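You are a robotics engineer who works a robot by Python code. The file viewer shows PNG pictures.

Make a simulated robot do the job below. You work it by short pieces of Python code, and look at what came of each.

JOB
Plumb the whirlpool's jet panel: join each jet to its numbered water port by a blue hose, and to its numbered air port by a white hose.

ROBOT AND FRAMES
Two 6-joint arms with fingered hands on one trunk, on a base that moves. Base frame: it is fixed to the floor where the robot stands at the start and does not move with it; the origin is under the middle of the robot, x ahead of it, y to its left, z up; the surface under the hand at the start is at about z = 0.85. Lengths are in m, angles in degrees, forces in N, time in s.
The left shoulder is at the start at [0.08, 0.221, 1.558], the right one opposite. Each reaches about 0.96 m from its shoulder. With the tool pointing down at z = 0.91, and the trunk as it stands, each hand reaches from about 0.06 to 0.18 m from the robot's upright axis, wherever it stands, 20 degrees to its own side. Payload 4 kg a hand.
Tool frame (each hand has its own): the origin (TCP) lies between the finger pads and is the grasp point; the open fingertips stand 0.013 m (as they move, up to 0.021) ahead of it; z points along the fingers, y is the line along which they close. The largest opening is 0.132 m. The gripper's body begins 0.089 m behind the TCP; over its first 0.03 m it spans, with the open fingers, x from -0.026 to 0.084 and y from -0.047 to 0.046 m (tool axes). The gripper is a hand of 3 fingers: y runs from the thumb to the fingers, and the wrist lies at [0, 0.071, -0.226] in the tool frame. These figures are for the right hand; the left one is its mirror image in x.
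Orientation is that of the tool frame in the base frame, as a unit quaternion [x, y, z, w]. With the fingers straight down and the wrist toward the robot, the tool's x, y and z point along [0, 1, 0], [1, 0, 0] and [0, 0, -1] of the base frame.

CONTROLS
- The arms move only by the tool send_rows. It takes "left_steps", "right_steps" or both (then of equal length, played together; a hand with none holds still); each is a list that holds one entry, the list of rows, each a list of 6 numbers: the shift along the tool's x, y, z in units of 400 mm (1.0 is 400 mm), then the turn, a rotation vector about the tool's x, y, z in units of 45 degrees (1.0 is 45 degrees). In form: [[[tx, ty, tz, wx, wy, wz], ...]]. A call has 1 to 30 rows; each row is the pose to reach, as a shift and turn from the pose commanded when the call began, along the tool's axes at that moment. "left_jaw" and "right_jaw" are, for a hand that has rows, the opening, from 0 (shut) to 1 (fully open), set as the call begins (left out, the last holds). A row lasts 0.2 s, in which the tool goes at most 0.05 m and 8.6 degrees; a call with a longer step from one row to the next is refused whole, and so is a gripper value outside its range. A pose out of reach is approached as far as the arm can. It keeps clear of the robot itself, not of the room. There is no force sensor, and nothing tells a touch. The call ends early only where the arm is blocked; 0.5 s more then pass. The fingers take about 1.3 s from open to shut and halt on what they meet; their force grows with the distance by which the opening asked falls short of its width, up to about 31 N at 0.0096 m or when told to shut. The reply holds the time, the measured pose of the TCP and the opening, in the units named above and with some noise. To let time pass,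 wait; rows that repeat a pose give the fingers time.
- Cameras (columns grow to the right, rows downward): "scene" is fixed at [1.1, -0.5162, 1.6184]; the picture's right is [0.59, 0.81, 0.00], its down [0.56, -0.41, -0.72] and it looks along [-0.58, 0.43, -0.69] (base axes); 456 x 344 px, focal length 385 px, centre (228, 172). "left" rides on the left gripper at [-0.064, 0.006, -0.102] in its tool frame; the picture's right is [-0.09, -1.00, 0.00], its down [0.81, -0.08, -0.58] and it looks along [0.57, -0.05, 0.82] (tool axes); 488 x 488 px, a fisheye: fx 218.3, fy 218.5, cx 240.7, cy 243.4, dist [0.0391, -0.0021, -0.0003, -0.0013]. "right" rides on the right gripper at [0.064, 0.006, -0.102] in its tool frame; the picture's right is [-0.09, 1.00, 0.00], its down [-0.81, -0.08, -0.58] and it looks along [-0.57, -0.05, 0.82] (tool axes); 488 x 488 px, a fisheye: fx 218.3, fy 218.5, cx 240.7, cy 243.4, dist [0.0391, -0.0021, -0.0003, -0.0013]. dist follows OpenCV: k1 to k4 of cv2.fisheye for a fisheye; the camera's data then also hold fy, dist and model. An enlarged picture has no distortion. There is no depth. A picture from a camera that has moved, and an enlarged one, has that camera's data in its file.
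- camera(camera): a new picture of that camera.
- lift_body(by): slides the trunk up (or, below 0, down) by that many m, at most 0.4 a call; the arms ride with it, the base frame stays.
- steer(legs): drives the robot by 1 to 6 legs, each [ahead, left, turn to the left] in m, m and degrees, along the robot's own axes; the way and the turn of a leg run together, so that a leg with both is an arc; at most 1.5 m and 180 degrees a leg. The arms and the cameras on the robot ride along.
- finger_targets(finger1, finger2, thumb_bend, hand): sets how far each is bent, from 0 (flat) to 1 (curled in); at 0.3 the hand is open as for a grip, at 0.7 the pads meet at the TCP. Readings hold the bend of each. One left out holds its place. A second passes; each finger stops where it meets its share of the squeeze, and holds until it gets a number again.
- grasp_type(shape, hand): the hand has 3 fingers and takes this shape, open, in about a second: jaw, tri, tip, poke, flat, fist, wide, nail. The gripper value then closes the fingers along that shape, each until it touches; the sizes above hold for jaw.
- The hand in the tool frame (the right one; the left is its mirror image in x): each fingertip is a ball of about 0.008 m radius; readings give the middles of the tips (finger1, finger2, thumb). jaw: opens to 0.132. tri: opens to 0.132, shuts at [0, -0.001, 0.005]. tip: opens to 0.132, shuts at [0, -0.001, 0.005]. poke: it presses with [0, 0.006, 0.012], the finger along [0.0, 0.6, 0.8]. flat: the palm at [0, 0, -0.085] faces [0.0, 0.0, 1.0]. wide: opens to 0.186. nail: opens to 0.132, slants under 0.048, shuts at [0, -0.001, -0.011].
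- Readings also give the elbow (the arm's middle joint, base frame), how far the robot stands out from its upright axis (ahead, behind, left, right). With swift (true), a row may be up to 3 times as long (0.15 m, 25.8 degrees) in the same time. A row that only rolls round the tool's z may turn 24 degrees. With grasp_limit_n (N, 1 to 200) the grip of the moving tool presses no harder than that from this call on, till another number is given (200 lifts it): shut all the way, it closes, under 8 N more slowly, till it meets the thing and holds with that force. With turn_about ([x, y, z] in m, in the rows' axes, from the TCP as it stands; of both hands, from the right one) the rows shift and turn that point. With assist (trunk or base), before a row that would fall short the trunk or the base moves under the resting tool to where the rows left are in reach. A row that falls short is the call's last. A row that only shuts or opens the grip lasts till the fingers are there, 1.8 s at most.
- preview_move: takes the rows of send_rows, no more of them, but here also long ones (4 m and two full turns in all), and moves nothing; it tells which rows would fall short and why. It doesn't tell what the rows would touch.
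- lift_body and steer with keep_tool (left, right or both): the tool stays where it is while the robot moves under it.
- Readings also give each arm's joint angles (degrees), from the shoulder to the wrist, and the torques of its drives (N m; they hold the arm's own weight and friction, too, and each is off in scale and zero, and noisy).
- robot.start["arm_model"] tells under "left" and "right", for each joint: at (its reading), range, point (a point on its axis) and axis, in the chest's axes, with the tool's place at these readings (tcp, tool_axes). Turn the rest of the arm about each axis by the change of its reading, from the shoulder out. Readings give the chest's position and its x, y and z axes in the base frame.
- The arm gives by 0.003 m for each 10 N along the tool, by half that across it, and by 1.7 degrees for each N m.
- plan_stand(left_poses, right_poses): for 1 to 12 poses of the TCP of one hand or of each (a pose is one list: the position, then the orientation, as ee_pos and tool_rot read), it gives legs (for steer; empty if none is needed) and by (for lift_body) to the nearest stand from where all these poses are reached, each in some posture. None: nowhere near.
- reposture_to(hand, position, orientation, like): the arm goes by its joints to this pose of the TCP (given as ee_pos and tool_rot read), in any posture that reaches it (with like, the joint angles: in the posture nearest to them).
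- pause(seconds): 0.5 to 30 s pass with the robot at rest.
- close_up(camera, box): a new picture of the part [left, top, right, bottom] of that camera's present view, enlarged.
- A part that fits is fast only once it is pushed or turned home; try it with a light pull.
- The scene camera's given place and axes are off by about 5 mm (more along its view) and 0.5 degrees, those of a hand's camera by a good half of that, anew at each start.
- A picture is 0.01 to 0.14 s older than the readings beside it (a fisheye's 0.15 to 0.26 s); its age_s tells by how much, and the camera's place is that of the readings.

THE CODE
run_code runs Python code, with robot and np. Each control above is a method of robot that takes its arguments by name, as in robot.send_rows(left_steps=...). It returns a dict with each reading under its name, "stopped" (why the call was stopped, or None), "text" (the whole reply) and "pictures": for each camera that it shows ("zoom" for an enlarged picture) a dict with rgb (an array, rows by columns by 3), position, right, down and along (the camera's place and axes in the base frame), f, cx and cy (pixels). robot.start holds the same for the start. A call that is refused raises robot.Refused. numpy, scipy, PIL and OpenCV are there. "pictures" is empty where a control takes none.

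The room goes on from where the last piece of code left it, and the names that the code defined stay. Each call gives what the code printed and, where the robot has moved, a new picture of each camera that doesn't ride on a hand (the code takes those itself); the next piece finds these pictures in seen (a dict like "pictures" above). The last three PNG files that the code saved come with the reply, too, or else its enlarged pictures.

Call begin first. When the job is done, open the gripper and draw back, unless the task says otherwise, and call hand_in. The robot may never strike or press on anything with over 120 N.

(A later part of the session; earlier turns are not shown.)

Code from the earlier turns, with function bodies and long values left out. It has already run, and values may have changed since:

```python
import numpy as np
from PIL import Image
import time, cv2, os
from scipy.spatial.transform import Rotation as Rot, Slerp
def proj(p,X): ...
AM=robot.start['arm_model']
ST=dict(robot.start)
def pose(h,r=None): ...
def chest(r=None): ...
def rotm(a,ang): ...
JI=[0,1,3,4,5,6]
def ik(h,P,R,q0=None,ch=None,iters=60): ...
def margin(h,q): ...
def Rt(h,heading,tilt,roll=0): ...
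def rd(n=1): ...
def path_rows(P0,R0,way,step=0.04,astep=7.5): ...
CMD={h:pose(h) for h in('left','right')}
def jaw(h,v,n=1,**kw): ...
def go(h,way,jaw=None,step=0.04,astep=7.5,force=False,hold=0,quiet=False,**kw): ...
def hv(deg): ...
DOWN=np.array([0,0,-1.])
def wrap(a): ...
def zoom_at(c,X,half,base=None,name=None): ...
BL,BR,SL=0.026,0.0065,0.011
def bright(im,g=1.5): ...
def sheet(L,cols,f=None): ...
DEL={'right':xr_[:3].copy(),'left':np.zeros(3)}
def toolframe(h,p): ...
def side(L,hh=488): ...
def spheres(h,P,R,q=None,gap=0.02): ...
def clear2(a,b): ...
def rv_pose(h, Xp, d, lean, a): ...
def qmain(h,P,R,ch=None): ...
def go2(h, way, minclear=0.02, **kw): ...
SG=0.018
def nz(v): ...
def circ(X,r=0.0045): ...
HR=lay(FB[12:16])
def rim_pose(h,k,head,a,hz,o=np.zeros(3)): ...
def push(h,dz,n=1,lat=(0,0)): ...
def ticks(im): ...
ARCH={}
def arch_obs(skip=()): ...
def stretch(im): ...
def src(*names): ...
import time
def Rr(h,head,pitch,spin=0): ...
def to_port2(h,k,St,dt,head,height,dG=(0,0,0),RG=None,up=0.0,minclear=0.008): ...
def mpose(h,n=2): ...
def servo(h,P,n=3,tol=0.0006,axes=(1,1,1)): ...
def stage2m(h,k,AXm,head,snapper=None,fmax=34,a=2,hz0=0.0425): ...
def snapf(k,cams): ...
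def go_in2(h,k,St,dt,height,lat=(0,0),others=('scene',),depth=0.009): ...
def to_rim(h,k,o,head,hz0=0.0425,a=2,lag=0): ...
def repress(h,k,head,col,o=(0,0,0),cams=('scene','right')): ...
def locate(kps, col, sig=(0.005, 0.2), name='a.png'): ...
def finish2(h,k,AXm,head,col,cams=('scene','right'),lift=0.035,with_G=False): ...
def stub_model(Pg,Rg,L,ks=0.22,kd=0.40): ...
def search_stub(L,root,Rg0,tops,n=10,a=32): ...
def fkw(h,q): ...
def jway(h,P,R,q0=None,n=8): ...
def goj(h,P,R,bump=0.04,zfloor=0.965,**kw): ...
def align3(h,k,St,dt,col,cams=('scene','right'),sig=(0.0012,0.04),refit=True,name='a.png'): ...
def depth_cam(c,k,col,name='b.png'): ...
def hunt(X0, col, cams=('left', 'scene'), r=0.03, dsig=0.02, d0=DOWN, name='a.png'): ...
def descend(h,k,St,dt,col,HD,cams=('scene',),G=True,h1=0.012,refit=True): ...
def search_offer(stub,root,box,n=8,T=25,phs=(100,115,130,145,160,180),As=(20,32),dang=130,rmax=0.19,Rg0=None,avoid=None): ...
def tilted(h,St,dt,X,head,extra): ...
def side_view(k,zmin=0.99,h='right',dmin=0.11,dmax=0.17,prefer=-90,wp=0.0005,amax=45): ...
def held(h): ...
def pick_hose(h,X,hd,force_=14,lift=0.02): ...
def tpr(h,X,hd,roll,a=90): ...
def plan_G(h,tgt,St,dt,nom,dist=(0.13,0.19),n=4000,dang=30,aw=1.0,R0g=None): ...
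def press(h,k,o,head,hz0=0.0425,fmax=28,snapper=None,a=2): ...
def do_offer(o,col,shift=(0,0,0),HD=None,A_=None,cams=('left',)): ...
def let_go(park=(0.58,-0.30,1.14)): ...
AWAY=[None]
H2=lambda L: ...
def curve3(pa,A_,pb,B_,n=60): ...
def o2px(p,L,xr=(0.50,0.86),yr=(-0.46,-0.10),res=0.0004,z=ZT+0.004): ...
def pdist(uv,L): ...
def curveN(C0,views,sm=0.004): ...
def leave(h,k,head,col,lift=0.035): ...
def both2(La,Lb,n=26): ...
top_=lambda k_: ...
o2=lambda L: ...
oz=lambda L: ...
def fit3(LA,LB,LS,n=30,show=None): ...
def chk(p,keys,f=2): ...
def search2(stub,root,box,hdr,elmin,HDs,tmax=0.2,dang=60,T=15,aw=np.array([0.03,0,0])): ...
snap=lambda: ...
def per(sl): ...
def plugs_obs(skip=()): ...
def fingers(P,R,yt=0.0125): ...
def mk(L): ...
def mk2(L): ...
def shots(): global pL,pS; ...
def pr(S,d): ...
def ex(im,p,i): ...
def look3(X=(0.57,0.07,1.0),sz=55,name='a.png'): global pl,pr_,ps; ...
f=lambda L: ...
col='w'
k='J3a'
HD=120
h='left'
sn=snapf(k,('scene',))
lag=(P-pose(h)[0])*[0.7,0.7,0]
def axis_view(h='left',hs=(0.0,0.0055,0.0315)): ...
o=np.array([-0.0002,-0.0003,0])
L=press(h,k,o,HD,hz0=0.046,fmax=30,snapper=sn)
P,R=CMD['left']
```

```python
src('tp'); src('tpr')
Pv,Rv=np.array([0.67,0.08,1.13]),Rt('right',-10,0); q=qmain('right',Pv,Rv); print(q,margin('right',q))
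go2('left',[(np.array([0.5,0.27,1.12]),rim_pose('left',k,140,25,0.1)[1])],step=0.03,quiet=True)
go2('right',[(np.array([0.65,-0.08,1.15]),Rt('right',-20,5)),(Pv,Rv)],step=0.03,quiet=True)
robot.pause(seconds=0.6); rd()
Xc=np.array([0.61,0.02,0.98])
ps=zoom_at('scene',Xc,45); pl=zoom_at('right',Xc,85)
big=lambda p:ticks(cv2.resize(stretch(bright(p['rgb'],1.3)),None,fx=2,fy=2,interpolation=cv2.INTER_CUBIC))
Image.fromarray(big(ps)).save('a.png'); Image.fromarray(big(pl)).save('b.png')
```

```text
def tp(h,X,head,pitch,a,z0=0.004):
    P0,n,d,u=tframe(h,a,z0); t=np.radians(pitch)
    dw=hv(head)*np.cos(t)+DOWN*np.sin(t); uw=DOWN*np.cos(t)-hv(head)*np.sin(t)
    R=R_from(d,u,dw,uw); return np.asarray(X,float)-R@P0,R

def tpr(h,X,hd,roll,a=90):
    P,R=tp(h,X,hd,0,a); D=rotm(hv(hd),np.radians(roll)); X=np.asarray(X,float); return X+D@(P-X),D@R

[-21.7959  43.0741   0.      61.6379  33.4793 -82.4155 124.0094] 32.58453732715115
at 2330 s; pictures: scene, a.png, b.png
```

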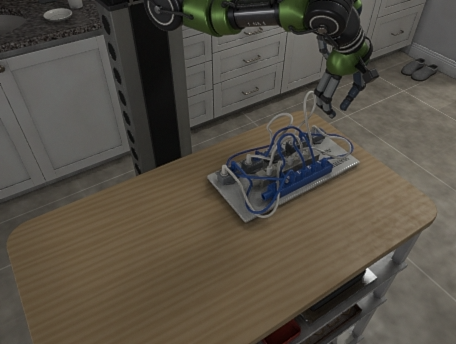

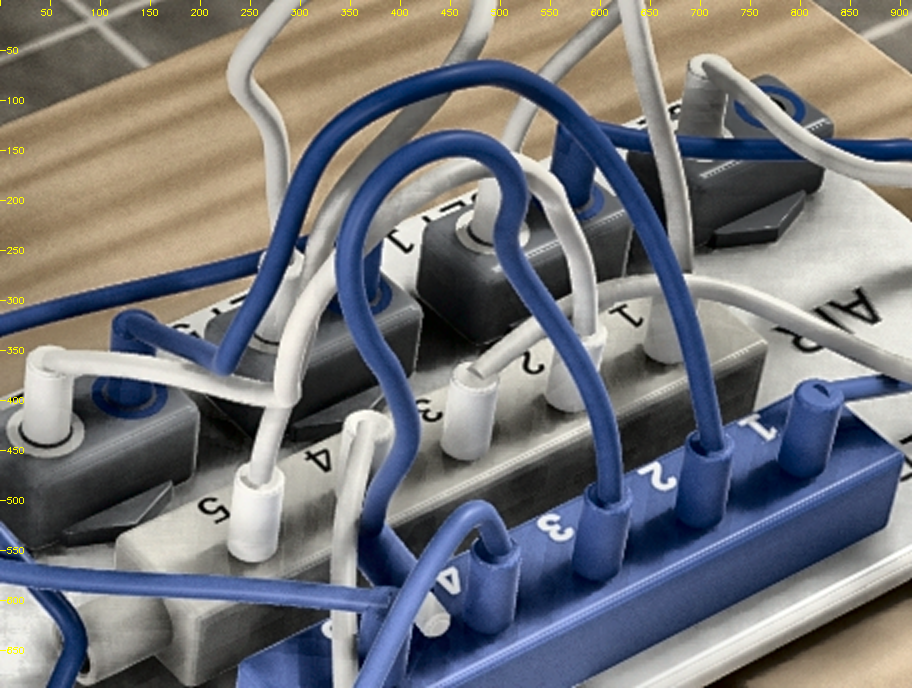

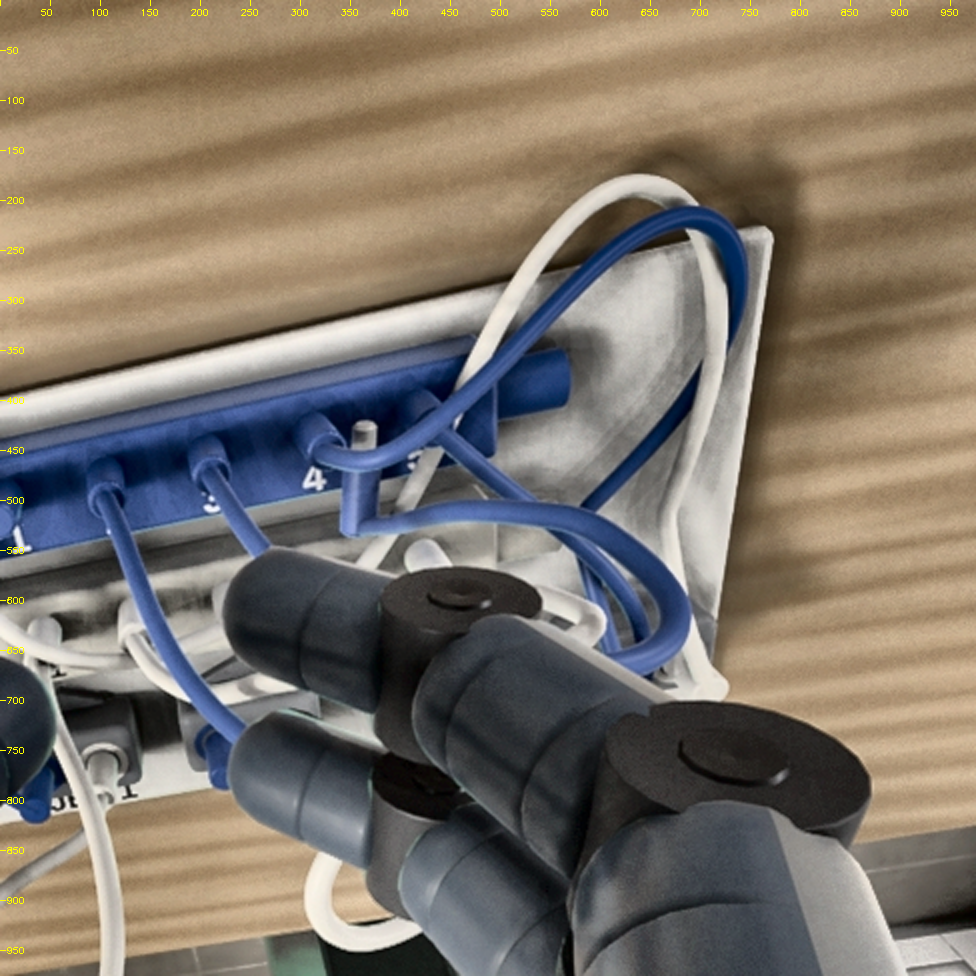

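```python
go2('right',[(np.array([0.615,0.06,1.16]),Rt('right',-12,12))],step=0.03,quiet=True)
robot.pause(seconds=0.6); rd()
ps=zoom_at('scene',Xc,45); pl=zoom_at('right',Xc,80)
Image.fromarray(big(ps)).save('a.png'); Image.fromarray(big(pl)).save('b.png')
```

```text
at 2332 s; pictures: scene, a.png, b.png
```

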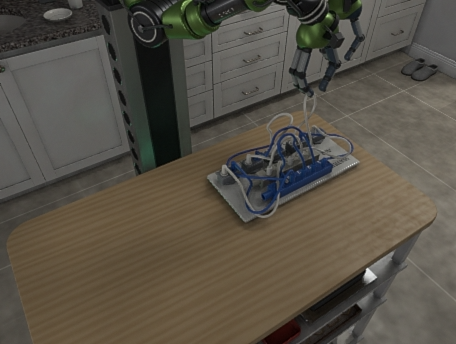

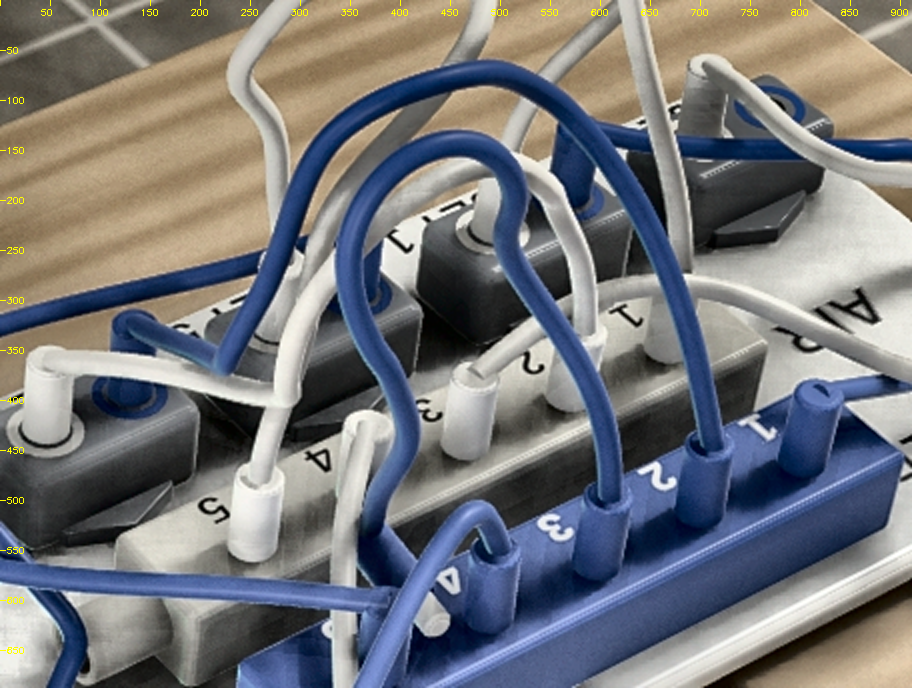

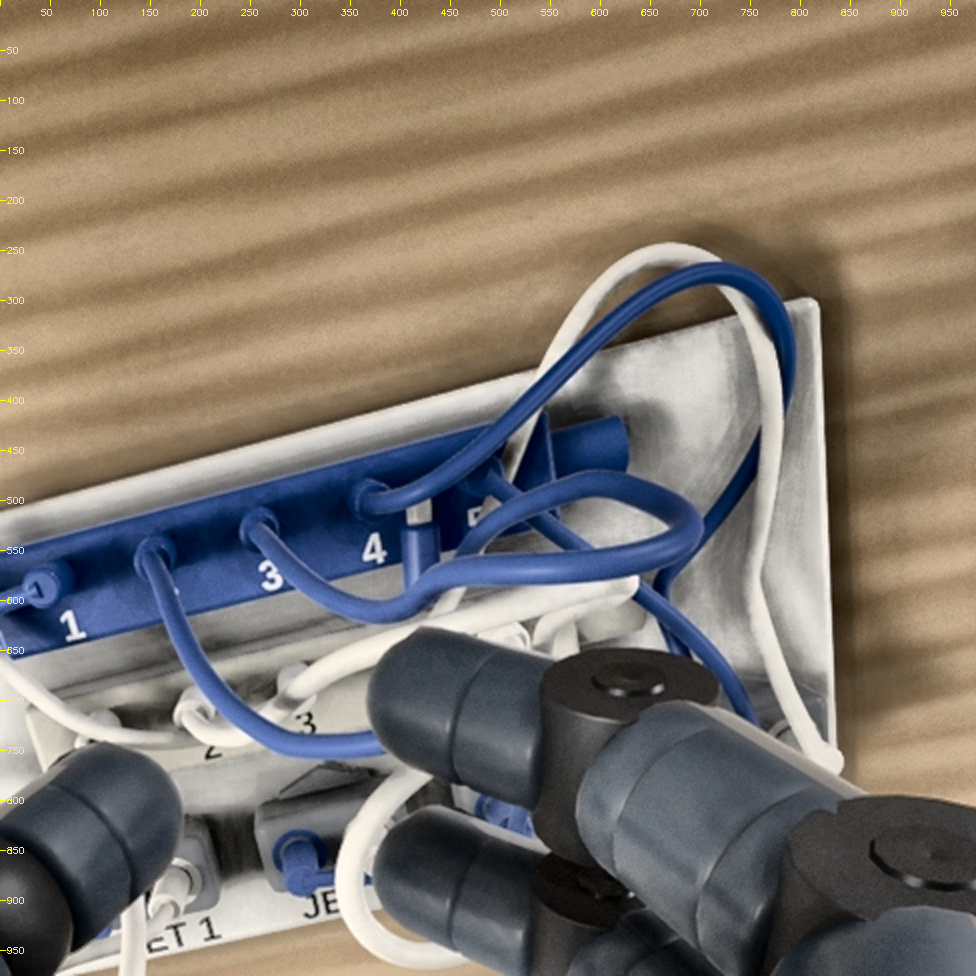

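```python
La=[(607,492),(603,430),(575,355),(530,290),(507,245),(512,200),(495,158),(450,143),(400,160),(362,205),(350,265),(362,325),(395,385),(405,440),(380,495),(370,535)]
Lb=[(258,525),(290,570),(330,600),(385,610),(420,595),(450,572),(520,566),(600,560),(660,555),(690,530),(670,500),(610,485),(550,492),(500,520),(465,548),(420,590)]
C3=both2(La,Lb,n=34)
s=np.r_[0,np.cumsum(np.linalg.norm(np.diff(C3,axis=0),axis=1))]
T=np.gradient(C3,axis=0); T/=np.linalg.norm(T,axis=1)[:,None]
for i in range(34): print(i,np.round(C3[i],3),round(s[-1]-s[i],3),np.round(T[i],2))
ims=[]
for p in (ps,pl):
    im=stretch(bright(p['rgb'],1.3)).copy()
    for uv in proj(p,C3): cv2.circle(im,tuple(np.round(uv).astype(int)),2,(255,255,0),-1)
    for nm,c in (('W2',(255,0,0)),('A2',(0,255,0)),('A5',(255,0,255))):
        for uv in proj(p,ARCH[nm]): cv2.circle(im,tuple(np.round(uv).astype(int)),1,c,-1)
    ims.append(im)
Image.fromarray(side(ims)).save('a.png')
```

```text
len 0.302 [[0.629, 0.064, 0.921], [0.626, 0.062, 0.939], [0.62, 0.059, 0.956], [0.613, 0.053, 0.971], [0.609, 0.045, 0.987], [0.608, 0.036, 1.003], [0.611, 0.031, 1.02], [0.617, 0.022, 1.035], [0.617, 0.012, 1.049], [0.614, -0.005, 1.055], [0.614, -0.022, 1.048], [0.617, -0.025, 1.031], [0.62, -0.021, 1.013], [0.621, -0.013, 0.997], [0.618, -0.005, 0.98], [0.613, 0.003, 0.964], [0.608, 0.007, 0.947]]
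0 [0.629 0.064 0.921] 0.302 [-0.13 -0.12  0.98]
1 [0.628 0.063 0.93 ] 0.293 [-0.14 -0.12  0.98]
2 [0.626 0.062 0.939] 0.284 [-0.23 -0.15  0.96]
3 [0.623 0.061 0.947] 0.275 [-0.34 -0.19  0.92]
4 [0.62  0.059 0.956] 0.265 [-0.36 -0.23  0.9 ]
5 [0.617 0.056 0.964] 0.256 [-0.37 -0.33  0.87]
6 [0.613 0.053 0.971] 0.247 [-0.38 -0.41  0.83]
7 [0.61  0.049 0.979] 0.238 [-0.25 -0.46  0.85]
8 [0.609 0.045 0.987] 0.229 [-0.11 -0.47  0.87]
9 [0.608 0.04  0.995] 0.22 [-0.06 -0.45  0.89]
10 [0.608 0.036 1.003] 0.211 [ 0.08 -0.38  0.92]
11 [0.609 0.034 1.011] 0.202 [ 0.21 -0.29  0.93]
12 [0.611 0.031 1.02 ] 0.193 [ 0.26 -0.37  0.89]
13 [0.614 0.027 1.028] 0.184 [ 0.29 -0.48  0.83]
14 [0.617 0.022 1.035] 0.174 [ 0.17 -0.5   0.85]
15 [0.617 0.018 1.043] 0.165 [-0.   -0.59  0.81]
16 [0.617 0.012 1.049] 0.156 [-0.08 -0.76  0.64]
17 [0.616 0.004 1.054] 0.147 [-0.18 -0.93  0.31]
18 [ 0.614 -0.005  1.055] 0.138 [-0.2  -0.97 -0.13]
19 [ 0.612 -0.013  1.052] 0.129 [ 0.03 -0.94 -0.34]
20 [ 0.614 -0.022  1.048] 0.119 [ 0.21 -0.66 -0.73]
21 [ 0.615 -0.024  1.04 ] 0.11 [ 0.16 -0.18 -0.97]
22 [ 0.617 -0.025  1.031] 0.101 [ 0.16  0.03 -0.99]
23 [ 0.618 -0.024  1.022] 0.092 [ 0.15  0.23 -0.96]
24 [ 0.62  -0.021  1.013] 0.083 [ 0.14  0.34 -0.93]
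25 [ 0.621 -0.017  1.005] 0.074 [ 0.07  0.44 -0.9 ]
26 [ 0.621 -0.013  0.997] 0.064 [-0.02  0.44 -0.9 ]
27 [ 0.621 -0.009  0.988] 0.055 [-0.14  0.42 -0.9 ]
28 [ 0.618 -0.005  0.98 ] 0.046 [-0.24  0.42 -0.88]
29 [ 0.616 -0.001  0.972] 0.037 [-0.28  0.43 -0.86]
30 [0.613 0.003 0.964] 0.028 [-0.3   0.38 -0.87]
31 [0.611 0.006 0.956] 0.018 [-0.29  0.24 -0.93]
32 [0.608 0.007 0.947] 0.009 [-0.27  0.11 -0.96]
33 [0.606 0.008 0.939] 0.0 [-0.26  0.08 -0.96]
at 2332 s; pictures: a.png
```

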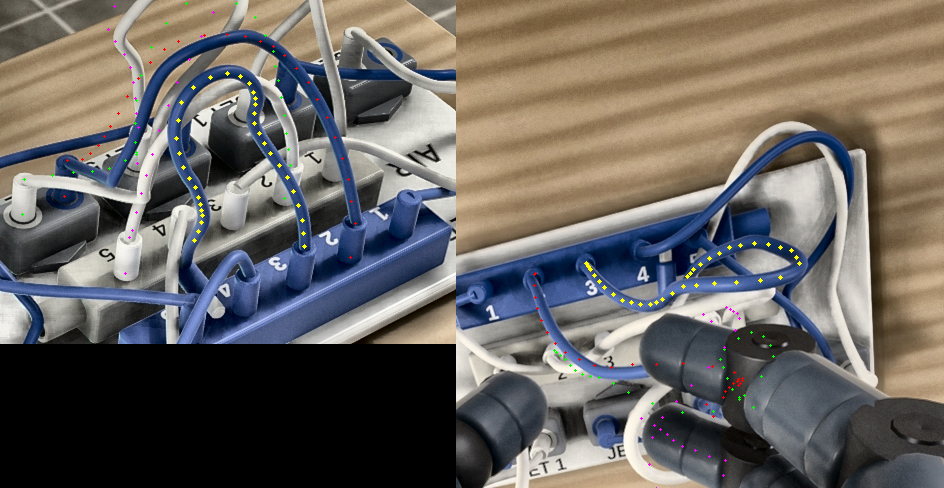

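```python
print(AM['right']['range'],JI)
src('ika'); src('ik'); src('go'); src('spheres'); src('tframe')
X=C3[20]
for hd in range(-150,331,30):
    row=[]
    for tl in (-45,-20,0,20,45):
        R=Rt('right',hd,tl); q=qmain('right',X,R)
        row.append(None if q is None else (int(q[5]),int(q[6]),int(margin('right',q))))
    print(hd,row)
```

```text
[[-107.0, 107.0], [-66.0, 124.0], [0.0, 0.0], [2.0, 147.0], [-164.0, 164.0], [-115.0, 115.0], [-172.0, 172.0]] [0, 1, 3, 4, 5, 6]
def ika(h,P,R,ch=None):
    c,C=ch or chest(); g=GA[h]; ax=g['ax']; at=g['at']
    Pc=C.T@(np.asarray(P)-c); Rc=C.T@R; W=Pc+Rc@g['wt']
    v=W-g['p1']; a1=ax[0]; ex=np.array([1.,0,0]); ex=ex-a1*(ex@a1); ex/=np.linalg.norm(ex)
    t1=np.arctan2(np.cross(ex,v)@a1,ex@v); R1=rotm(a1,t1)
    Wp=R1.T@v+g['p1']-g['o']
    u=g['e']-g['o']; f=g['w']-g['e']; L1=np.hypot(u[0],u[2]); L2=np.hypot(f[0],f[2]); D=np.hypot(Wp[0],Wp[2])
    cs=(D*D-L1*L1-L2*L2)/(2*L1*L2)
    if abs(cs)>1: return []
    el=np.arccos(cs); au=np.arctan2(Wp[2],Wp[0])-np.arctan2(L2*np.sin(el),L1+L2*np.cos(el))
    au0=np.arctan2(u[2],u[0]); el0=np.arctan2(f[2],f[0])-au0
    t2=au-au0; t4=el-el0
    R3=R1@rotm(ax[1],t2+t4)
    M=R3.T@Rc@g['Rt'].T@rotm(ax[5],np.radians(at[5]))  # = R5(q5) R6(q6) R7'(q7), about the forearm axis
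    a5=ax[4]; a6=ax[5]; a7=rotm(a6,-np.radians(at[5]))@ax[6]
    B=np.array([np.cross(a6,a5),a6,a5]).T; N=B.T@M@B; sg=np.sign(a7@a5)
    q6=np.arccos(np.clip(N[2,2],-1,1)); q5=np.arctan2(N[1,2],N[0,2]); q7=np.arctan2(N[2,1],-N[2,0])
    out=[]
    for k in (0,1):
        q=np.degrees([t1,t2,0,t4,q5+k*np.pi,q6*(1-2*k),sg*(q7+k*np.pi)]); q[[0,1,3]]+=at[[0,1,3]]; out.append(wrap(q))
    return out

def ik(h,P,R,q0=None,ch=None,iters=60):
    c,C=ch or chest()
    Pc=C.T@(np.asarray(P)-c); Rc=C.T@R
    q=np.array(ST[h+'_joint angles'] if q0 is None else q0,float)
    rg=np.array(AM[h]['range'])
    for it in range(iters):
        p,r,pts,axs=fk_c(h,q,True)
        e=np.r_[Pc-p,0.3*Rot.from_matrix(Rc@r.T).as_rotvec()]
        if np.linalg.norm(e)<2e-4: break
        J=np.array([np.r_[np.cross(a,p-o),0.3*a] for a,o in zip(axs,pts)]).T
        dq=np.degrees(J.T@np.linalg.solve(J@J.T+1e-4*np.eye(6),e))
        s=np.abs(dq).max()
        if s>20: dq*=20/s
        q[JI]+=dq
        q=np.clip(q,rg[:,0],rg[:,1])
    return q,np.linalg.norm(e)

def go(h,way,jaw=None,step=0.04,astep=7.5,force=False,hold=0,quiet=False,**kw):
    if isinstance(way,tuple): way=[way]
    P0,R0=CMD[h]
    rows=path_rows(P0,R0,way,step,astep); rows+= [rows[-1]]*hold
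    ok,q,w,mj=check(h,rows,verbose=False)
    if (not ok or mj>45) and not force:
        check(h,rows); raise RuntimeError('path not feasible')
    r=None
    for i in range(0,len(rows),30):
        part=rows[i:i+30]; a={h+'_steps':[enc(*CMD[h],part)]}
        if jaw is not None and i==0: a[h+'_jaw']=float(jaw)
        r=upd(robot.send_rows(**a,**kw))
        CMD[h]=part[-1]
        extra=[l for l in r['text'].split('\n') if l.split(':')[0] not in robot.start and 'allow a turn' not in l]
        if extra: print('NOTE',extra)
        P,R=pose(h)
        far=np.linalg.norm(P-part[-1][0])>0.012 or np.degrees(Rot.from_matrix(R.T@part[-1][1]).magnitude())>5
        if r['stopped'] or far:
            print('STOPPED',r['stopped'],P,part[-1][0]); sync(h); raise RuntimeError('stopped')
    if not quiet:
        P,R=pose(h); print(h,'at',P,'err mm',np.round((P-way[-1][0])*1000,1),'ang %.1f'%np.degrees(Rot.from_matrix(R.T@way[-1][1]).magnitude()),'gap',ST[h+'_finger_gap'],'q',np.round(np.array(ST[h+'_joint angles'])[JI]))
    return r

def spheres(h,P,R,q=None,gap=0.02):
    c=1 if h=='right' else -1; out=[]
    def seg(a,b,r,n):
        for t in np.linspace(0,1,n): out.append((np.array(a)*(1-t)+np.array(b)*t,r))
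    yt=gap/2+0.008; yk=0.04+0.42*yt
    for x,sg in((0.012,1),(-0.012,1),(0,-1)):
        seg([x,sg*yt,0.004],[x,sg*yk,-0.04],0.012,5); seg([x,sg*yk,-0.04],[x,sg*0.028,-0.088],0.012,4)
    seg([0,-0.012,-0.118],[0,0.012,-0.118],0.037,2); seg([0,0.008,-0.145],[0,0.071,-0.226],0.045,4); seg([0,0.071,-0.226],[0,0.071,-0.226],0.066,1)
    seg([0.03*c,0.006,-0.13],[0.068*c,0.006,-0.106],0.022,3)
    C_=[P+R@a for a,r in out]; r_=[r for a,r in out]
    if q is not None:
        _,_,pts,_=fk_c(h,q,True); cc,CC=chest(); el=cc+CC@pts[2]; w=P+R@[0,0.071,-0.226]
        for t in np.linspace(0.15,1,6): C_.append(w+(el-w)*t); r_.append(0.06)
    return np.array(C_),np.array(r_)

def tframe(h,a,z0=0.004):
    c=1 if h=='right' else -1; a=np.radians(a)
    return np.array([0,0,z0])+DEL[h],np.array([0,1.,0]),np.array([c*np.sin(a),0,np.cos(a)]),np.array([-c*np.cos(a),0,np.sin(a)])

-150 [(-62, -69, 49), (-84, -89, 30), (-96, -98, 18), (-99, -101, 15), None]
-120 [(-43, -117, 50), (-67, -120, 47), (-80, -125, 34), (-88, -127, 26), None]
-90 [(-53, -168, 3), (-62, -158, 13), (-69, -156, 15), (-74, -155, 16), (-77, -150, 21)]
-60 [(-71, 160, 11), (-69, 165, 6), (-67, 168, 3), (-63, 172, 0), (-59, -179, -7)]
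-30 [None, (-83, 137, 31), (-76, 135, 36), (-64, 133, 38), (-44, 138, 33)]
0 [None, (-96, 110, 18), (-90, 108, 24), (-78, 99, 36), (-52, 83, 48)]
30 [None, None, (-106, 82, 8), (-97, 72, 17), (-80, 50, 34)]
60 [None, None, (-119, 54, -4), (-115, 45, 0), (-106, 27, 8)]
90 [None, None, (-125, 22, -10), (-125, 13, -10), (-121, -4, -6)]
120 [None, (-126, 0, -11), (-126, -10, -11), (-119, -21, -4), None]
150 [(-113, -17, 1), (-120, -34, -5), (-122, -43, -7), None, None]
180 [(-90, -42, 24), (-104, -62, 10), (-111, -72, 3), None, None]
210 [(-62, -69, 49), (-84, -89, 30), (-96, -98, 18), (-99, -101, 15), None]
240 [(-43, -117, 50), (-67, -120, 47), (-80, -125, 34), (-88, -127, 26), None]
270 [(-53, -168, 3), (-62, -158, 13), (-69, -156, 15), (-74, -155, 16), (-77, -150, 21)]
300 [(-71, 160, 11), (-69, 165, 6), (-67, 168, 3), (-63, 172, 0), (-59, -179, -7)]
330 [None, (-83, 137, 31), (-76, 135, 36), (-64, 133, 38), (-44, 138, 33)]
at 2332 s; pictures: none, as the robot has not moved
```

```python
pR1=pl
go2('right',[(np.array([0.66,-0.08,1.17]),Rt('right',-25,0)),(np.array([0.63,-0.24,1.16]),Rt('right',-30,15))],step=0.03,quiet=True)
Rv=rim_pose('left',k,172,30,0.1)[1]
go2('left',[(np.array([0.5,0.16,1.15]),rim_pose('left',k,160,30,0.1)[1]),(np.array([0.545,0.045,1.15]),Rv)],step=0.03,quiet=True)
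robot.pause(seconds=0.6); rd()
Xc2=np.array([0.58,0.02,0.98]); ps=zoom_at('scene',Xc,45); pl=zoom_at('left',Xc2,80)
Image.fromarray(big(pl)).save('b.png')
```

```text
at 2338 s; pictures: scene, b.png
```

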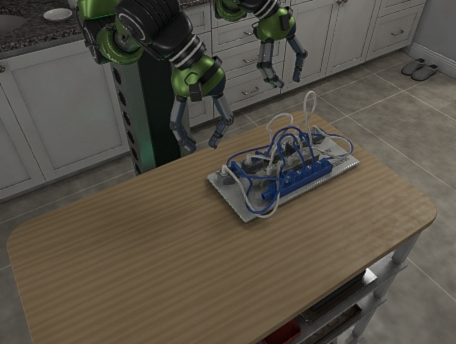

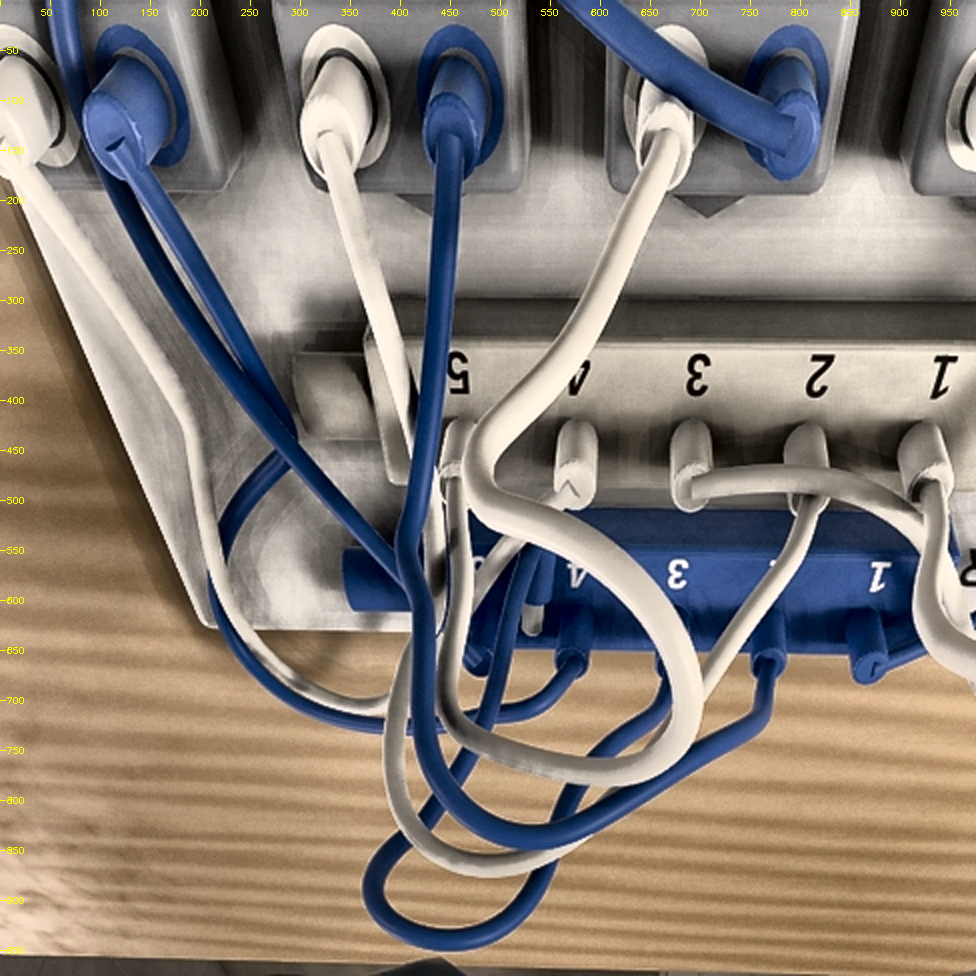

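```python
Cb2=both2([(710,438),(697,350),(665,255),(625,175),(570,110),(490,72),(420,85),(350,120),(305,180),(275,255),(240,330),(222,362),(180,345),(135,322)],
 [(768,665),(760,715),(700,760),(640,798),(570,832),(510,835),(455,805),(428,750),(425,660),(420,605),(406,560),(420,470),(435,350),(450,200),(452,135)])
Cw2=both2([(583,335),(585,270),(565,205),(520,168),(470,172),(400,205),(345,260),(300,325),(285,392),(200,377),(120,362),(55,358)],
 [(808,500),(795,550),(750,620),(705,690),(620,795),(560,850),(490,866),(430,848),(395,790),(395,720),(420,620),(435,560),(425,470),(385,330),(330,140)])
Lc=[(672,660),(660,705),(610,745),(572,795),(545,865),(515,915),(450,942),(395,925),(372,885),(400,840),(450,775),(490,715),(505,620),(530,545)]
C3b=curveN(np.vstack([C3,C3[-1]+[-0.002,0.002,-0.009],C3[-1]+[-0.004,0.004,-0.018],C3[-1]+[-0.004,0.006,-0.027]]),[(ps,H2(La)),(pR1,H2(Lb)),(pl,H2(Lc))],sm=0.004)
print(np.round(C3b,3).tolist())
ims=[]
for p in (ps,pl,pR1):
    im=stretch(bright(p['rgb'],1.3)).copy()
    for C,c in ((C3b,(255,255,0)),(Cb2,(255,0,0)),(Cw2,(0,255,0))):
        for uv in proj(p,C): cv2.circle(im,tuple(np.round(uv).astype(int)),2,c,-1)
    ims.append(im)
Image.fromarray(side(ims)).save('a.png')
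```

```text
len 0.331 [[0.629, 0.101, 0.922], [0.623, 0.097, 0.947], [0.612, 0.093, 0.97], [0.599, 0.087, 0.993], [0.592, 0.073, 1.014], [0.591, 0.054, 1.032], [0.589, 0.031, 1.045], [0.582, 0.007, 1.041], [0.573, -0.001, 1.017], [0.568, -0.004, 0.991], [0.564, -0.009, 0.965], [0.549, -0.004, 0.945], [0.528, 0.004, 0.931]]
len 0.327 [[0.578, 0.105, 0.923], [0.578, 0.099, 0.948], [0.583, 0.086, 0.97], [0.593, 0.071, 0.989], [0.602, 0.055, 1.007], [0.607, 0.037, 1.026], [0.609, 0.014, 1.036], [0.605, -0.009, 1.026], [0.597, -0.018, 1.003], [0.59, -0.016, 0.977], [0.577, -0.008, 0.957], [0.555, -0.006, 0.943], [0.531, -0.011, 0.933]]
[[0.629, 0.065, 0.921], [0.628, 0.064, 0.929], [0.626, 0.063, 0.938], [0.624, 0.061, 0.946], [0.621, 0.059, 0.954], [0.618, 0.057, 0.962], [0.614, 0.054, 0.97], [0.611, 0.05, 0.977], [0.609, 0.046, 0.985], [0.608, 0.042, 0.993], [0.608, 0.038, 1.001], [0.609, 0.034, 1.009], [0.611, 0.031, 1.018], [0.613, 0.028, 1.026], [0.616, 0.024, 1.034], [0.617, 0.019, 1.042], [0.617, 0.013, 1.049], [0.616, 0.006, 1.054], [0.615, -0.003, 1.057], [0.613, -0.011, 1.055], [0.612, -0.018, 1.048], [0.615, -0.023, 1.041], [0.617, -0.025, 1.032], [0.618, -0.024, 1.023], [0.62, -0.021, 1.015], [0.621, -0.018, 1.006], [0.621, -0.014, 0.998], [0.621, -0.011, 0.99], [0.619, -0.006, 0.983], [0.617, -0.002, 0.975], [0.614, 0.002, 0.968], [0.611, 0.006, 0.96], [0.609, 0.007, 0.951], [0.607, 0.008, 0.943], [0.604, 0.009, 0.934], [0.599, 0.012, 0.927], [0.596, 0.015, 0.919]]
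at 2338 s; pictures: a.png
```

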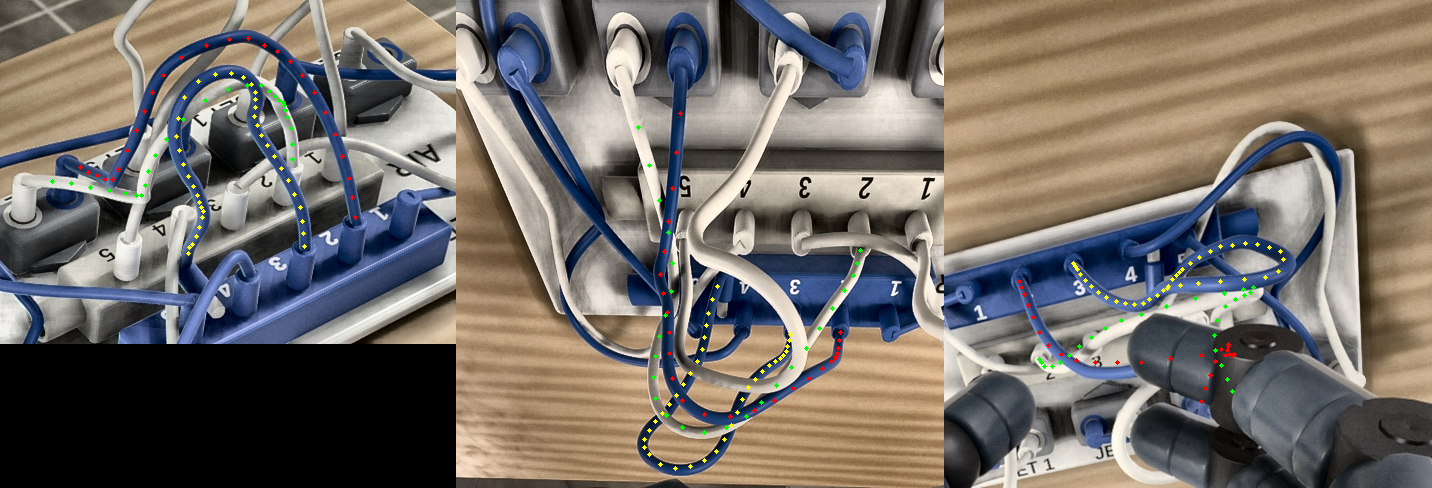

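```python
ARCH['W2']=np.vstack([HR['W2'],Cb2,HR['J2w']]); ARCH['A2']=np.vstack([HR['A2'],Cw2,HR['J2a']]); ARCH['W3']=C3b
c0,CC=chest(); print(c0); print([k_ for k_ in ST.keys()])
for dz in (0,0.06,0.12,0.18):
    ch=(c0+[0,0,dz],CC); print('dz',dz)
    for X in (np.array([0.613,-0.02,1.045]),np.array([0.645,0.06,1.075]),np.array([0.66,0.12,1.06])):
        for tl in (-20,0,20):
            row=[]
            for hd in range(-60,271,30):
                q=qmain('right',X,Rt('right',hd,tl),ch); row.append(-99 if q is None else int(margin('right',q)))
            print(np.round(X,2),tl,row)
```

```text
[ 0.0041 -0.0008  1.5523]
['stopped', 'text', 'time', 'left_ee_pos', 'left_tool_rot', 'left_finger_gap', 'left_shape', 'left_bend', 'left_fingertips', 'left_joint angles', 'left_joint torques', 'left_elbow', 'right_ee_pos', 'right_tool_rot', 'right_finger_gap', 'right_shape', 'right_bend', 'right_fingertips', 'right_joint angles', 'right_joint torques', 'right_elbow', 'trunk travel left (down, up)', 'robot x, y, heading', 'stands out', 'chest position', 'chest axes', 'pictures', 'arm_model', 'right hand out of reach, approached as far as the arm can', "right joints allow a turn about the tool's z of", 'left hand out of reach, approached as far as the arm can', "left joints allow a turn about the tool's z of"]
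dz 0
[ 0.61 -0.02  1.04] -20 [5, 32, 19, -99, -99, -99, -10, -4, 10, 30, 47, 13]
[ 0.61 -0.02  1.04] 0 [3, 36, 24, 8, -3, -10, -11, -7, 3, 18, 34, 16]
[ 0.61 -0.02  1.04] 20 [0, 37, 37, 18, 0, -10, -3, -99, -99, 15, 27, 17]
[0.64 0.06 1.08] -20 [0, 31, -99, -99, -99, -99, -99, 0, 10, 27, 44, 21]
[0.64 0.06 1.08] 0 [-3, 30, 30, 16, 10, -99, -99, -99, 9, 19, 33, 22]
[0.64 0.06 1.08] 20 [-6, 30, 41, 23, 6, 3, -99, -99, -99, -99, 22, 24]
[0.66 0.12 1.06] -20 [-2, 23, -99, -99, -99, -99, -99, -99, 17, 31, 48, 27]
[0.66 0.12 1.06] 0 [-7, 29, 40, -99, -99, -99, -99, -99, -99, -99, 40, 30]
[0.66 0.12 1.06] 20 [-1, 26, 49, 31, 17, -99, -99, -99, -99, -99, -99, 21]
dz 0.06
[ 0.61 -0.02  1.04] -20 [11, 40, 17, -99, -99, -99, -99, 4, 18, 37, 56, 12]
[ 0.61 -0.02  1.04] 0 [4, 41, 32, 17, 7, -99, -99, 6, 12, 26, 42, 19]
[ 0.61 -0.02  1.04] 20 [-3, 40, 45, 25, 8, 2, -99, -99, -99, -99, 35, 23]
[0.64 0.06 1.08] -20 [4, 34, -99, -99, -99, -99, -99, -99, 17, 34, 53, 21]
[0.64 0.06 1.08] 0 [-3, 34, 38, 26, -99, -99, -99, -99, -99, 28, 41, 26]
[0.64 0.06 1.08] 20 [-4, 32, 49, 30, 15, -99, -99, -99, -99, -99, -99, 31]
[0.66 0.12 1.06] -20 [4, -99, -99, -99, -99, -99, -99, -99, -99, 39, 55, 28]
[0.66 0.12 1.06] 0 [-7, 35, 16, -99, -99, -99, -99, -99, -99, -99, 13, 36]
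[0.66 0.12 1.06] 20 [5, 27, 55, 40, -99, -99, -99, -99, -99, -99, -99, -99]
dz 0.12
[ 0.61 -0.02  1.04] -20 [19, 30, -99, -99, -99, -99, -99, 19, 26, 45, 61, 10]
[ 0.61 -0.02  1.04] 0 [6, 47, 41, 28, -99, -99, -99, -99, -99, 35, 51, 23]
[ 0.61 -0.02  1.04] 20 [-7, 43, 53, 33, 18, -99, -99, -99, -99, -99, -99, 32]
[0.64 0.06 1.08] -20 [12, -99, -99, -99, -99, -99, -99, -99, 24, 43, 59, 21]
[0.64 0.06 1.08] 0 [-2, 41, 30, -99, -99, -99, -99, -99, -99, -99, 35, 31]
[0.64 0.06 1.08] 20 [1, 34, 58, 38, -99, -99, -99, -99, -99, -99, -99, -99]
[0.66 0.12 1.06] -20 [-99, -99, -99, -99, -99, -99, -99, -99, -99, -99, 38, 31]
[0.66 0.12 1.06] 0 [-7, -99, -99, -99, -99, -99, -99, -99, -99, -99, -99, -99]
[0.66 0.12 1.06] 20 [-99, 29, 38, -99, -99, -99, -99, -99, -99, -99, -99, -99]
dz 0.18
[ 0.61 -0.02  1.04] -20 [32, -99, -99, -99, -99, -99, -99, -99, 26, 48, 55, 7]
[ 0.61 -0.02  1.04] 0 [10, 41, 20, -99, -99, -99, -99, -99, -99, -99, 36, 30]
[ 0.61 -0.02  1.04] 20 [0, 49, 52, 38, -99, -99, -99, -99, -99, -99, -99, 15]
[0.64 0.06 1.08] -20 [-99, -99, -99, -99, -99, -99, -99, -99, -99, 28, 42, 21]
[0.64 0.06 1.08] 0 [0, 18, -99, -99, -99, -99, -99, -99, -99, -99, -99, 24]
[0.64 0.06 1.08] 20 [17, 38, 41, 17, -99, -99, -99, -99, -99, -99, -99, -99]
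[0.66 0.12 1.06] -20 [-99, -99, -99, -99, -99, -99, -99, -99, -99, -99, -99, -99]
[0.66 0.12 1.06] 0 [-99, -99, -99, -99, -99, -99, -99, -99, -99, -99, -99, -99]
[0.66 0.12 1.06] 20 [-99, -99, -99, -99, -99, -99, -99, -99, -99, -99, -99, -99]
at 2338 s; pictures: none, as the robot has not moved
```

```python
from scipy.ndimage import gaussian_filter1d
Cs=gaussian_filter1d(C3b,0.6,axis=0,mode='nearest'); sC=np.r_[0,np.cumsum(np.linalg.norm(np.diff(C3b,axis=0),axis=1))]
aoP=arch_obs(skip=('W3',)); picks=[]
for i in (18,19,20,21,22):
    a_,b_=C3b[i-1]*0.6+C3b[i-2]*0.4,C3b[i+1]*0.6+C3b[i+2]*0.4; t=nz(b_-a_); X=(a_+b_)/4+C3b[i]/2
    z0=nz(np.cross([-1.,0,0],t)); z0=z0*np.sign(z0@(np.array([0.615,0.005,1.02])-X))
    for ph in range(-45,46,5):
        for ps_ in (-10,0,10):
            for yw in (-10,0,10):
                z=rotm(t,np.radians(ph))@z0; R=np.array([t,np.cross(z,t),z]).T@rotm([0,1,0],np.radians(ps_))@rotm([0,0,1],np.radians(yw))
                P=X-R@(np.array([0,0,0.004])+DEL['right']); q=qmain('right',P,R)
                if q is None or q[6]<0 or margin('right',q)<8: continue
                c=clear2(spheres('right',P,R,q,0.016),aoP)
                picks.append((round(min(c,0.008)-0.0001*abs(ph)-0.0003*abs(ps_)-0.0003*abs(yw),4),i,ph,ps_,yw,round(c,3),int(margin('right',q)),np.round(q[4:]).tolist(),np.round(R[:,2],2).tolist(),P,R))
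for i in (18,19,20,21,22):
    for p_ in sorted([p_ for p_ in picks if p_[1]==i],key=lambda o:-o[0])[:3]: print(p_[:9],round(sC[i],3))
```

```text
(0.002, 20, -30, 0, -10, np.float64(0.011), 10, [57.0, -75.0, 162.0], [-0.5, 0.62, -0.6]) 0.181
(0.0015, 20, -35, -10, 0, np.float64(0.009), 9, [60.0, -73.0, 163.0], [-0.58, 0.69, -0.44]) 0.181
(0.0015, 20, -35, 0, -10, np.float64(0.01), 14, [57.0, -77.0, 158.0], [-0.57, 0.58, -0.58]) 0.181
(np.float64(0.0054), 21, -25, 0, 0, np.float64(0.008), 22, [76.0, -72.0, 150.0], [-0.41, 0.81, -0.42]) 0.191
(0.005, 21, -30, 0, 0, np.float64(0.009), 13, [76.0, -74.0, 141.0], [-0.49, 0.77, -0.42]) 0.191
(np.float64(0.0046), 21, -20, 0, 0, np.float64(0.007), 19, [77.0, -69.0, 152.0], [-0.33, 0.85, -0.41]) 0.191
(np.float64(-0.003), 22, -20, 10, 0, np.float64(0.002), 25, [92.0, -71.0, 135.0], [-0.29, 0.91, -0.29]) 0.199
(np.float64(-0.0038), 22, -15, 10, 0, np.float64(0.001), 32, [94.0, -67.0, 139.0], [-0.21, 0.94, -0.28]) 0.199
(np.float64(-0.0045), 22, -25, 10, 10, np.float64(0.004), 21, [84.0, -70.0, 144.0], [-0.37, 0.88, -0.31]) 0.199
at 2338 s; pictures: none, as the robot has not moved
```

```python
pk=sorted([p_ for p_ in picks if p_[1]==21],key=lambda o:-o[0])[0]; Pk,Rk=pk[9],pk[10]
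stubC=(C3b[22:]-Pk)@Rk; longC=(C3b[:21][::-1]-Pk)@Rk; print(stubC[-1],longC[3])
ARCH['A3']=np.array([HR['A3'],top_('A3'),[0.59,0.11,0.945],[0.63,0.15,0.935],[0.66,0.19,0.92],[0.64,0.225,0.91],[0.57,0.195,0.915],top_('J3a'),HR['J3a']])
ao=arch_obs(skip=('W3',))
def search3(stubC,longC,Llong,box,HDs,T=30,R0=None,dang=180,dz=0):
    rs=np.random.RandomState(2); out=[]; t0=time.time(); ch=(chest()[0]+[0,0,dz],chest()[1]); n=0
    while time.time()-t0<T:
        n+=1
        if R0 is None: Rn=Rt('right',rs.uniform(-60,100),rs.uniform(-30,60)); Rn=rotm(Rn[:,0],np.radians(rs.uniform(-60,60)))@Rn
        else:
            rv=rs.randn(3); Rn=Rot.from_rotvec(rv/np.linalg.norm(rv)*np.radians(rs.uniform(0,dang))).as_matrix()@R0
        tp_=rs.uniform(*box); Pn=tp_-Rn@stubC[-1]; SC=Pn+stubC@Rn.T
        v=SC[-5]-SC[-1]; el=np.degrees(np.arcsin(v[2]/np.linalg.norm(v))); hd=np.degrees(np.arctan2(v[1],v[0]))
        if el<5: continue
        E=Pn+Rn@longC[2]; w=top_('W3')-E; teth=np.linalg.norm(w)+np.linalg.norm(longC[2])
        if teth>Llong-0.015: continue
        ex=np.degrees(np.arccos(nz(w)@nz(Rn@(longC[3]-longC[1]))))
        if ex>95: continue
        q=qmain('right',Pn,Rn,ch)
        if q is None or margin('right',q)<8 or q[6]<-100: continue
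        sg=spheres('right',Pn,Rn,None if dz else q,0); cg=min(clear2(sg,ao),(sg[0][:,2]-sg[1]).min()-0.95)
        if cg<0.003: continue
        for H_ in HDs:
            P,R=rv_pose('left',tp_-[0,0,BL-SG],DOWN,hv(H_),35); ql=qmain('left',P,R,ch)
            if ql is None or margin('left',ql)<10: continue
            sl=spheres('left',P,R,None if dz else ql,0.026); c=clear2(sl,sg); ca=clear2(sl,ao); cs=clear2(sl,(SC[:-1],np.full(len(SC)-1,0.003)))
            out.append((round(min(c,0.025)+min(cg,0.015)+min(ca,0.012)+2*min(cs,0.004)-0.0001*ex,4),np.round(tp_,3).tolist(),np.round(Pn,3).tolist(),H_,round(wrap(hd-H_+180)),round(el),round(ex),np.round([c,cg,ca,cs,teth],3).tolist(),round(margin('right',q)),np.round(q[4:]).tolist(),np.round(Rn[:,2],2).tolist(),np.round(Rn[:,0],2).tolist(),Pn,Rn))
    out.sort(key=lambda o:-o[0]); print(n,len(out))
    for o in out[:8]: print(o[:12])
    return out
out=search3(stubC,longC,0.191,([0.60,0.14,0.99],[0.76,0.28,1.10]),(112,120,130,145))
```

```text
[0.0936 0.0019 0.0917] [-0.0223 -0.0142  0.0198]
55939 2419
(np.float64(0.0431), [0.7, 0.173, 1.056], [0.619, 0.074, 1.085], 145, -107, 11, 30, [0.025, 0.039, 0.082, -0.003, 0.17], 16, [37.0, -99.0, 50.0], [0.48, 0.29, -0.83], [0.38, 0.78, 0.5])
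(np.float64(0.0427), [0.738, 0.142, 1.062], [0.636, 0.065, 1.089], 130, -106, 10, 24, [0.029, 0.048, 0.116, -0.003, 0.173], 23, [33.0, -92.0, 62.0], [0.54, 0.17, -0.82], [0.55, 0.67, 0.5])
(np.float64(0.0426), [0.732, 0.149, 1.0], [0.697, 0.038, 1.058], 112, -53, 24, 18, [0.077, 0.049, 0.074, -0.004, 0.168], 11, [24.0, -104.0, 21.0], [0.28, 0.25, -0.93], [0.08, 0.96, 0.28])
(np.float64(0.0424), [0.759, 0.142, 1.032], [0.674, 0.043, 1.042], 145, -108, 8, 33, [0.054, 0.038, 0.087, -0.003, 0.134], 22, [61.0, -93.0, 37.0], [0.33, 0.56, -0.76], [0.57, 0.52, 0.63])
(np.float64(0.0424), [0.729, 0.151, 1.029], [0.623, 0.078, 1.054], 130, -108, 9, 35, [0.03, 0.022, 0.091, -0.003, 0.139], 31, [34.0, -84.0, 63.0], [0.55, 0.18, -0.82], [0.58, 0.62, 0.53])
(np.float64(0.042), [0.737, 0.148, 0.998], [0.703, 0.035, 1.054], 112, -52, 23, 19, [0.078, 0.049, 0.076, -0.004, 0.168], 13, [24.0, -102.0, 18.0], [0.28, 0.27, -0.92], [0.07, 0.95, 0.29])
(np.float64(0.0418), [0.707, 0.227, 0.993], [0.676, 0.125, 1.07], 120, -60, 30, 7, [0.043, 0.068, 0.059, -0.005, 0.175], 13, [7.0, -102.0, 24.0], [0.45, 0.09, -0.89], [-0.13, 0.99, 0.04])
(np.float64(0.0416), [0.672, 0.18, 1.021], [0.668, 0.054, 1.054], 112, -37, 14, 14, [0.083, 0.033, 0.065, -0.004, 0.146], 8, [31.0, -107.0, 3.0], [0.13, 0.5, -0.86], [-0.1, 0.87, 0.49])
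at 2338 s; pictures: none, as the robot has not moved
```

```python
print(ST['right_shape'],ST['left_shape']); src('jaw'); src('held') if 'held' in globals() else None
go2('left',[(np.array([0.5,0.16,1.15]),rim_pose('left',k,155,30,0.1)[1]),(np.array([0.5,0.29,1.13]),rim_pose('left',k,135,30,0.1)[1])],step=0.03,quiet=True)
P0,R0=CMD['right']; Ps=Pk-0.045*Rk[:,2]
way=[(Pk-0.10*Rk[:,2]+[0,0,0.03],Rk),(Ps,Rk)]
q=np.array(ST['right_joint angles'])
for Pw,Rw in path_rows(P0,R0,way,0.03,8):
    q,e=ik('right',Pw,Rw,q); print(np.round(Pw,3),round(e,4),round(margin('right',q)),np.round(q[4:]),round(clear2(spheres('right',Pw,Rw,q,0.02),arch_obs()),3))
```

```text
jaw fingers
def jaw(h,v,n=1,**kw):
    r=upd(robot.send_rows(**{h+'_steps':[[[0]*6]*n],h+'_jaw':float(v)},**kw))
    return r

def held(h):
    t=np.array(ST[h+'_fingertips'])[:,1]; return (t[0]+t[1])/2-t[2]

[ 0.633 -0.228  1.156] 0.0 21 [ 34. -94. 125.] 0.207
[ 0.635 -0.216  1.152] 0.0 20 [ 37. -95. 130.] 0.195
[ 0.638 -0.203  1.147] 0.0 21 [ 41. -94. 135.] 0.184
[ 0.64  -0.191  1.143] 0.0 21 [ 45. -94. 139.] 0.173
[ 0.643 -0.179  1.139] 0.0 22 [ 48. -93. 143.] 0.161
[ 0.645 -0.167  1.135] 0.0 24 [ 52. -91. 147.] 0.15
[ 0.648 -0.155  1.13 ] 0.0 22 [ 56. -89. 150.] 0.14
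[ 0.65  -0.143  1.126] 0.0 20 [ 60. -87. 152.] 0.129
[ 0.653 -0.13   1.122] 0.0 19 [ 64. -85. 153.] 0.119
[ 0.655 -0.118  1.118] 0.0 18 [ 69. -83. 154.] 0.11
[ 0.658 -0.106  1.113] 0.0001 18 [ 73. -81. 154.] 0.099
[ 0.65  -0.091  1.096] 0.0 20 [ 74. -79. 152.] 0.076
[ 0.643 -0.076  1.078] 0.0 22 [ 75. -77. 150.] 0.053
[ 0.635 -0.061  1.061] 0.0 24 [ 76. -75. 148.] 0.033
at 2341 s; pictures: scene
```

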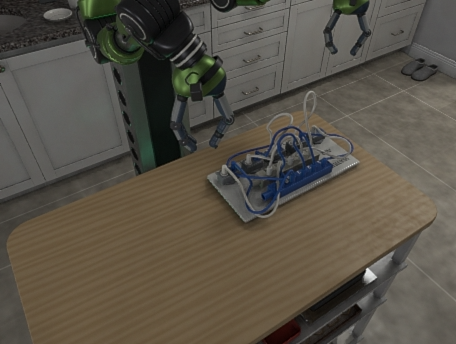

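```python
go2('right',way,step=0.025,jaw=0.16,quiet=True); robot.pause(seconds=0.6); rd()
def hoseview(Xg,C,name='a.png'):
    p=zoom_at('right',Xg,75); im=big(p); im=np.array(im)
    for uv in proj(p,C): cv2.circle(im,tuple(np.round(uv*2+0.5).astype(int)),3,(255,255,0),-1)
    Pc,Rc=toolframe('right',p)
    for t in np.arange(0,0.05,0.005): cv2.circle(im,tuple(np.round(proj(p,Pc+Rc@(np.array([0,0,0.004+t])+DEL['right']))*2+0.5).astype(int)),3,(255,0,0),-1)
    Image.fromarray(im).save(name); return p
pR2=hoseview(C3b[21],C3b)
```

```text
at 2345 s; pictures: scene, a.png
```

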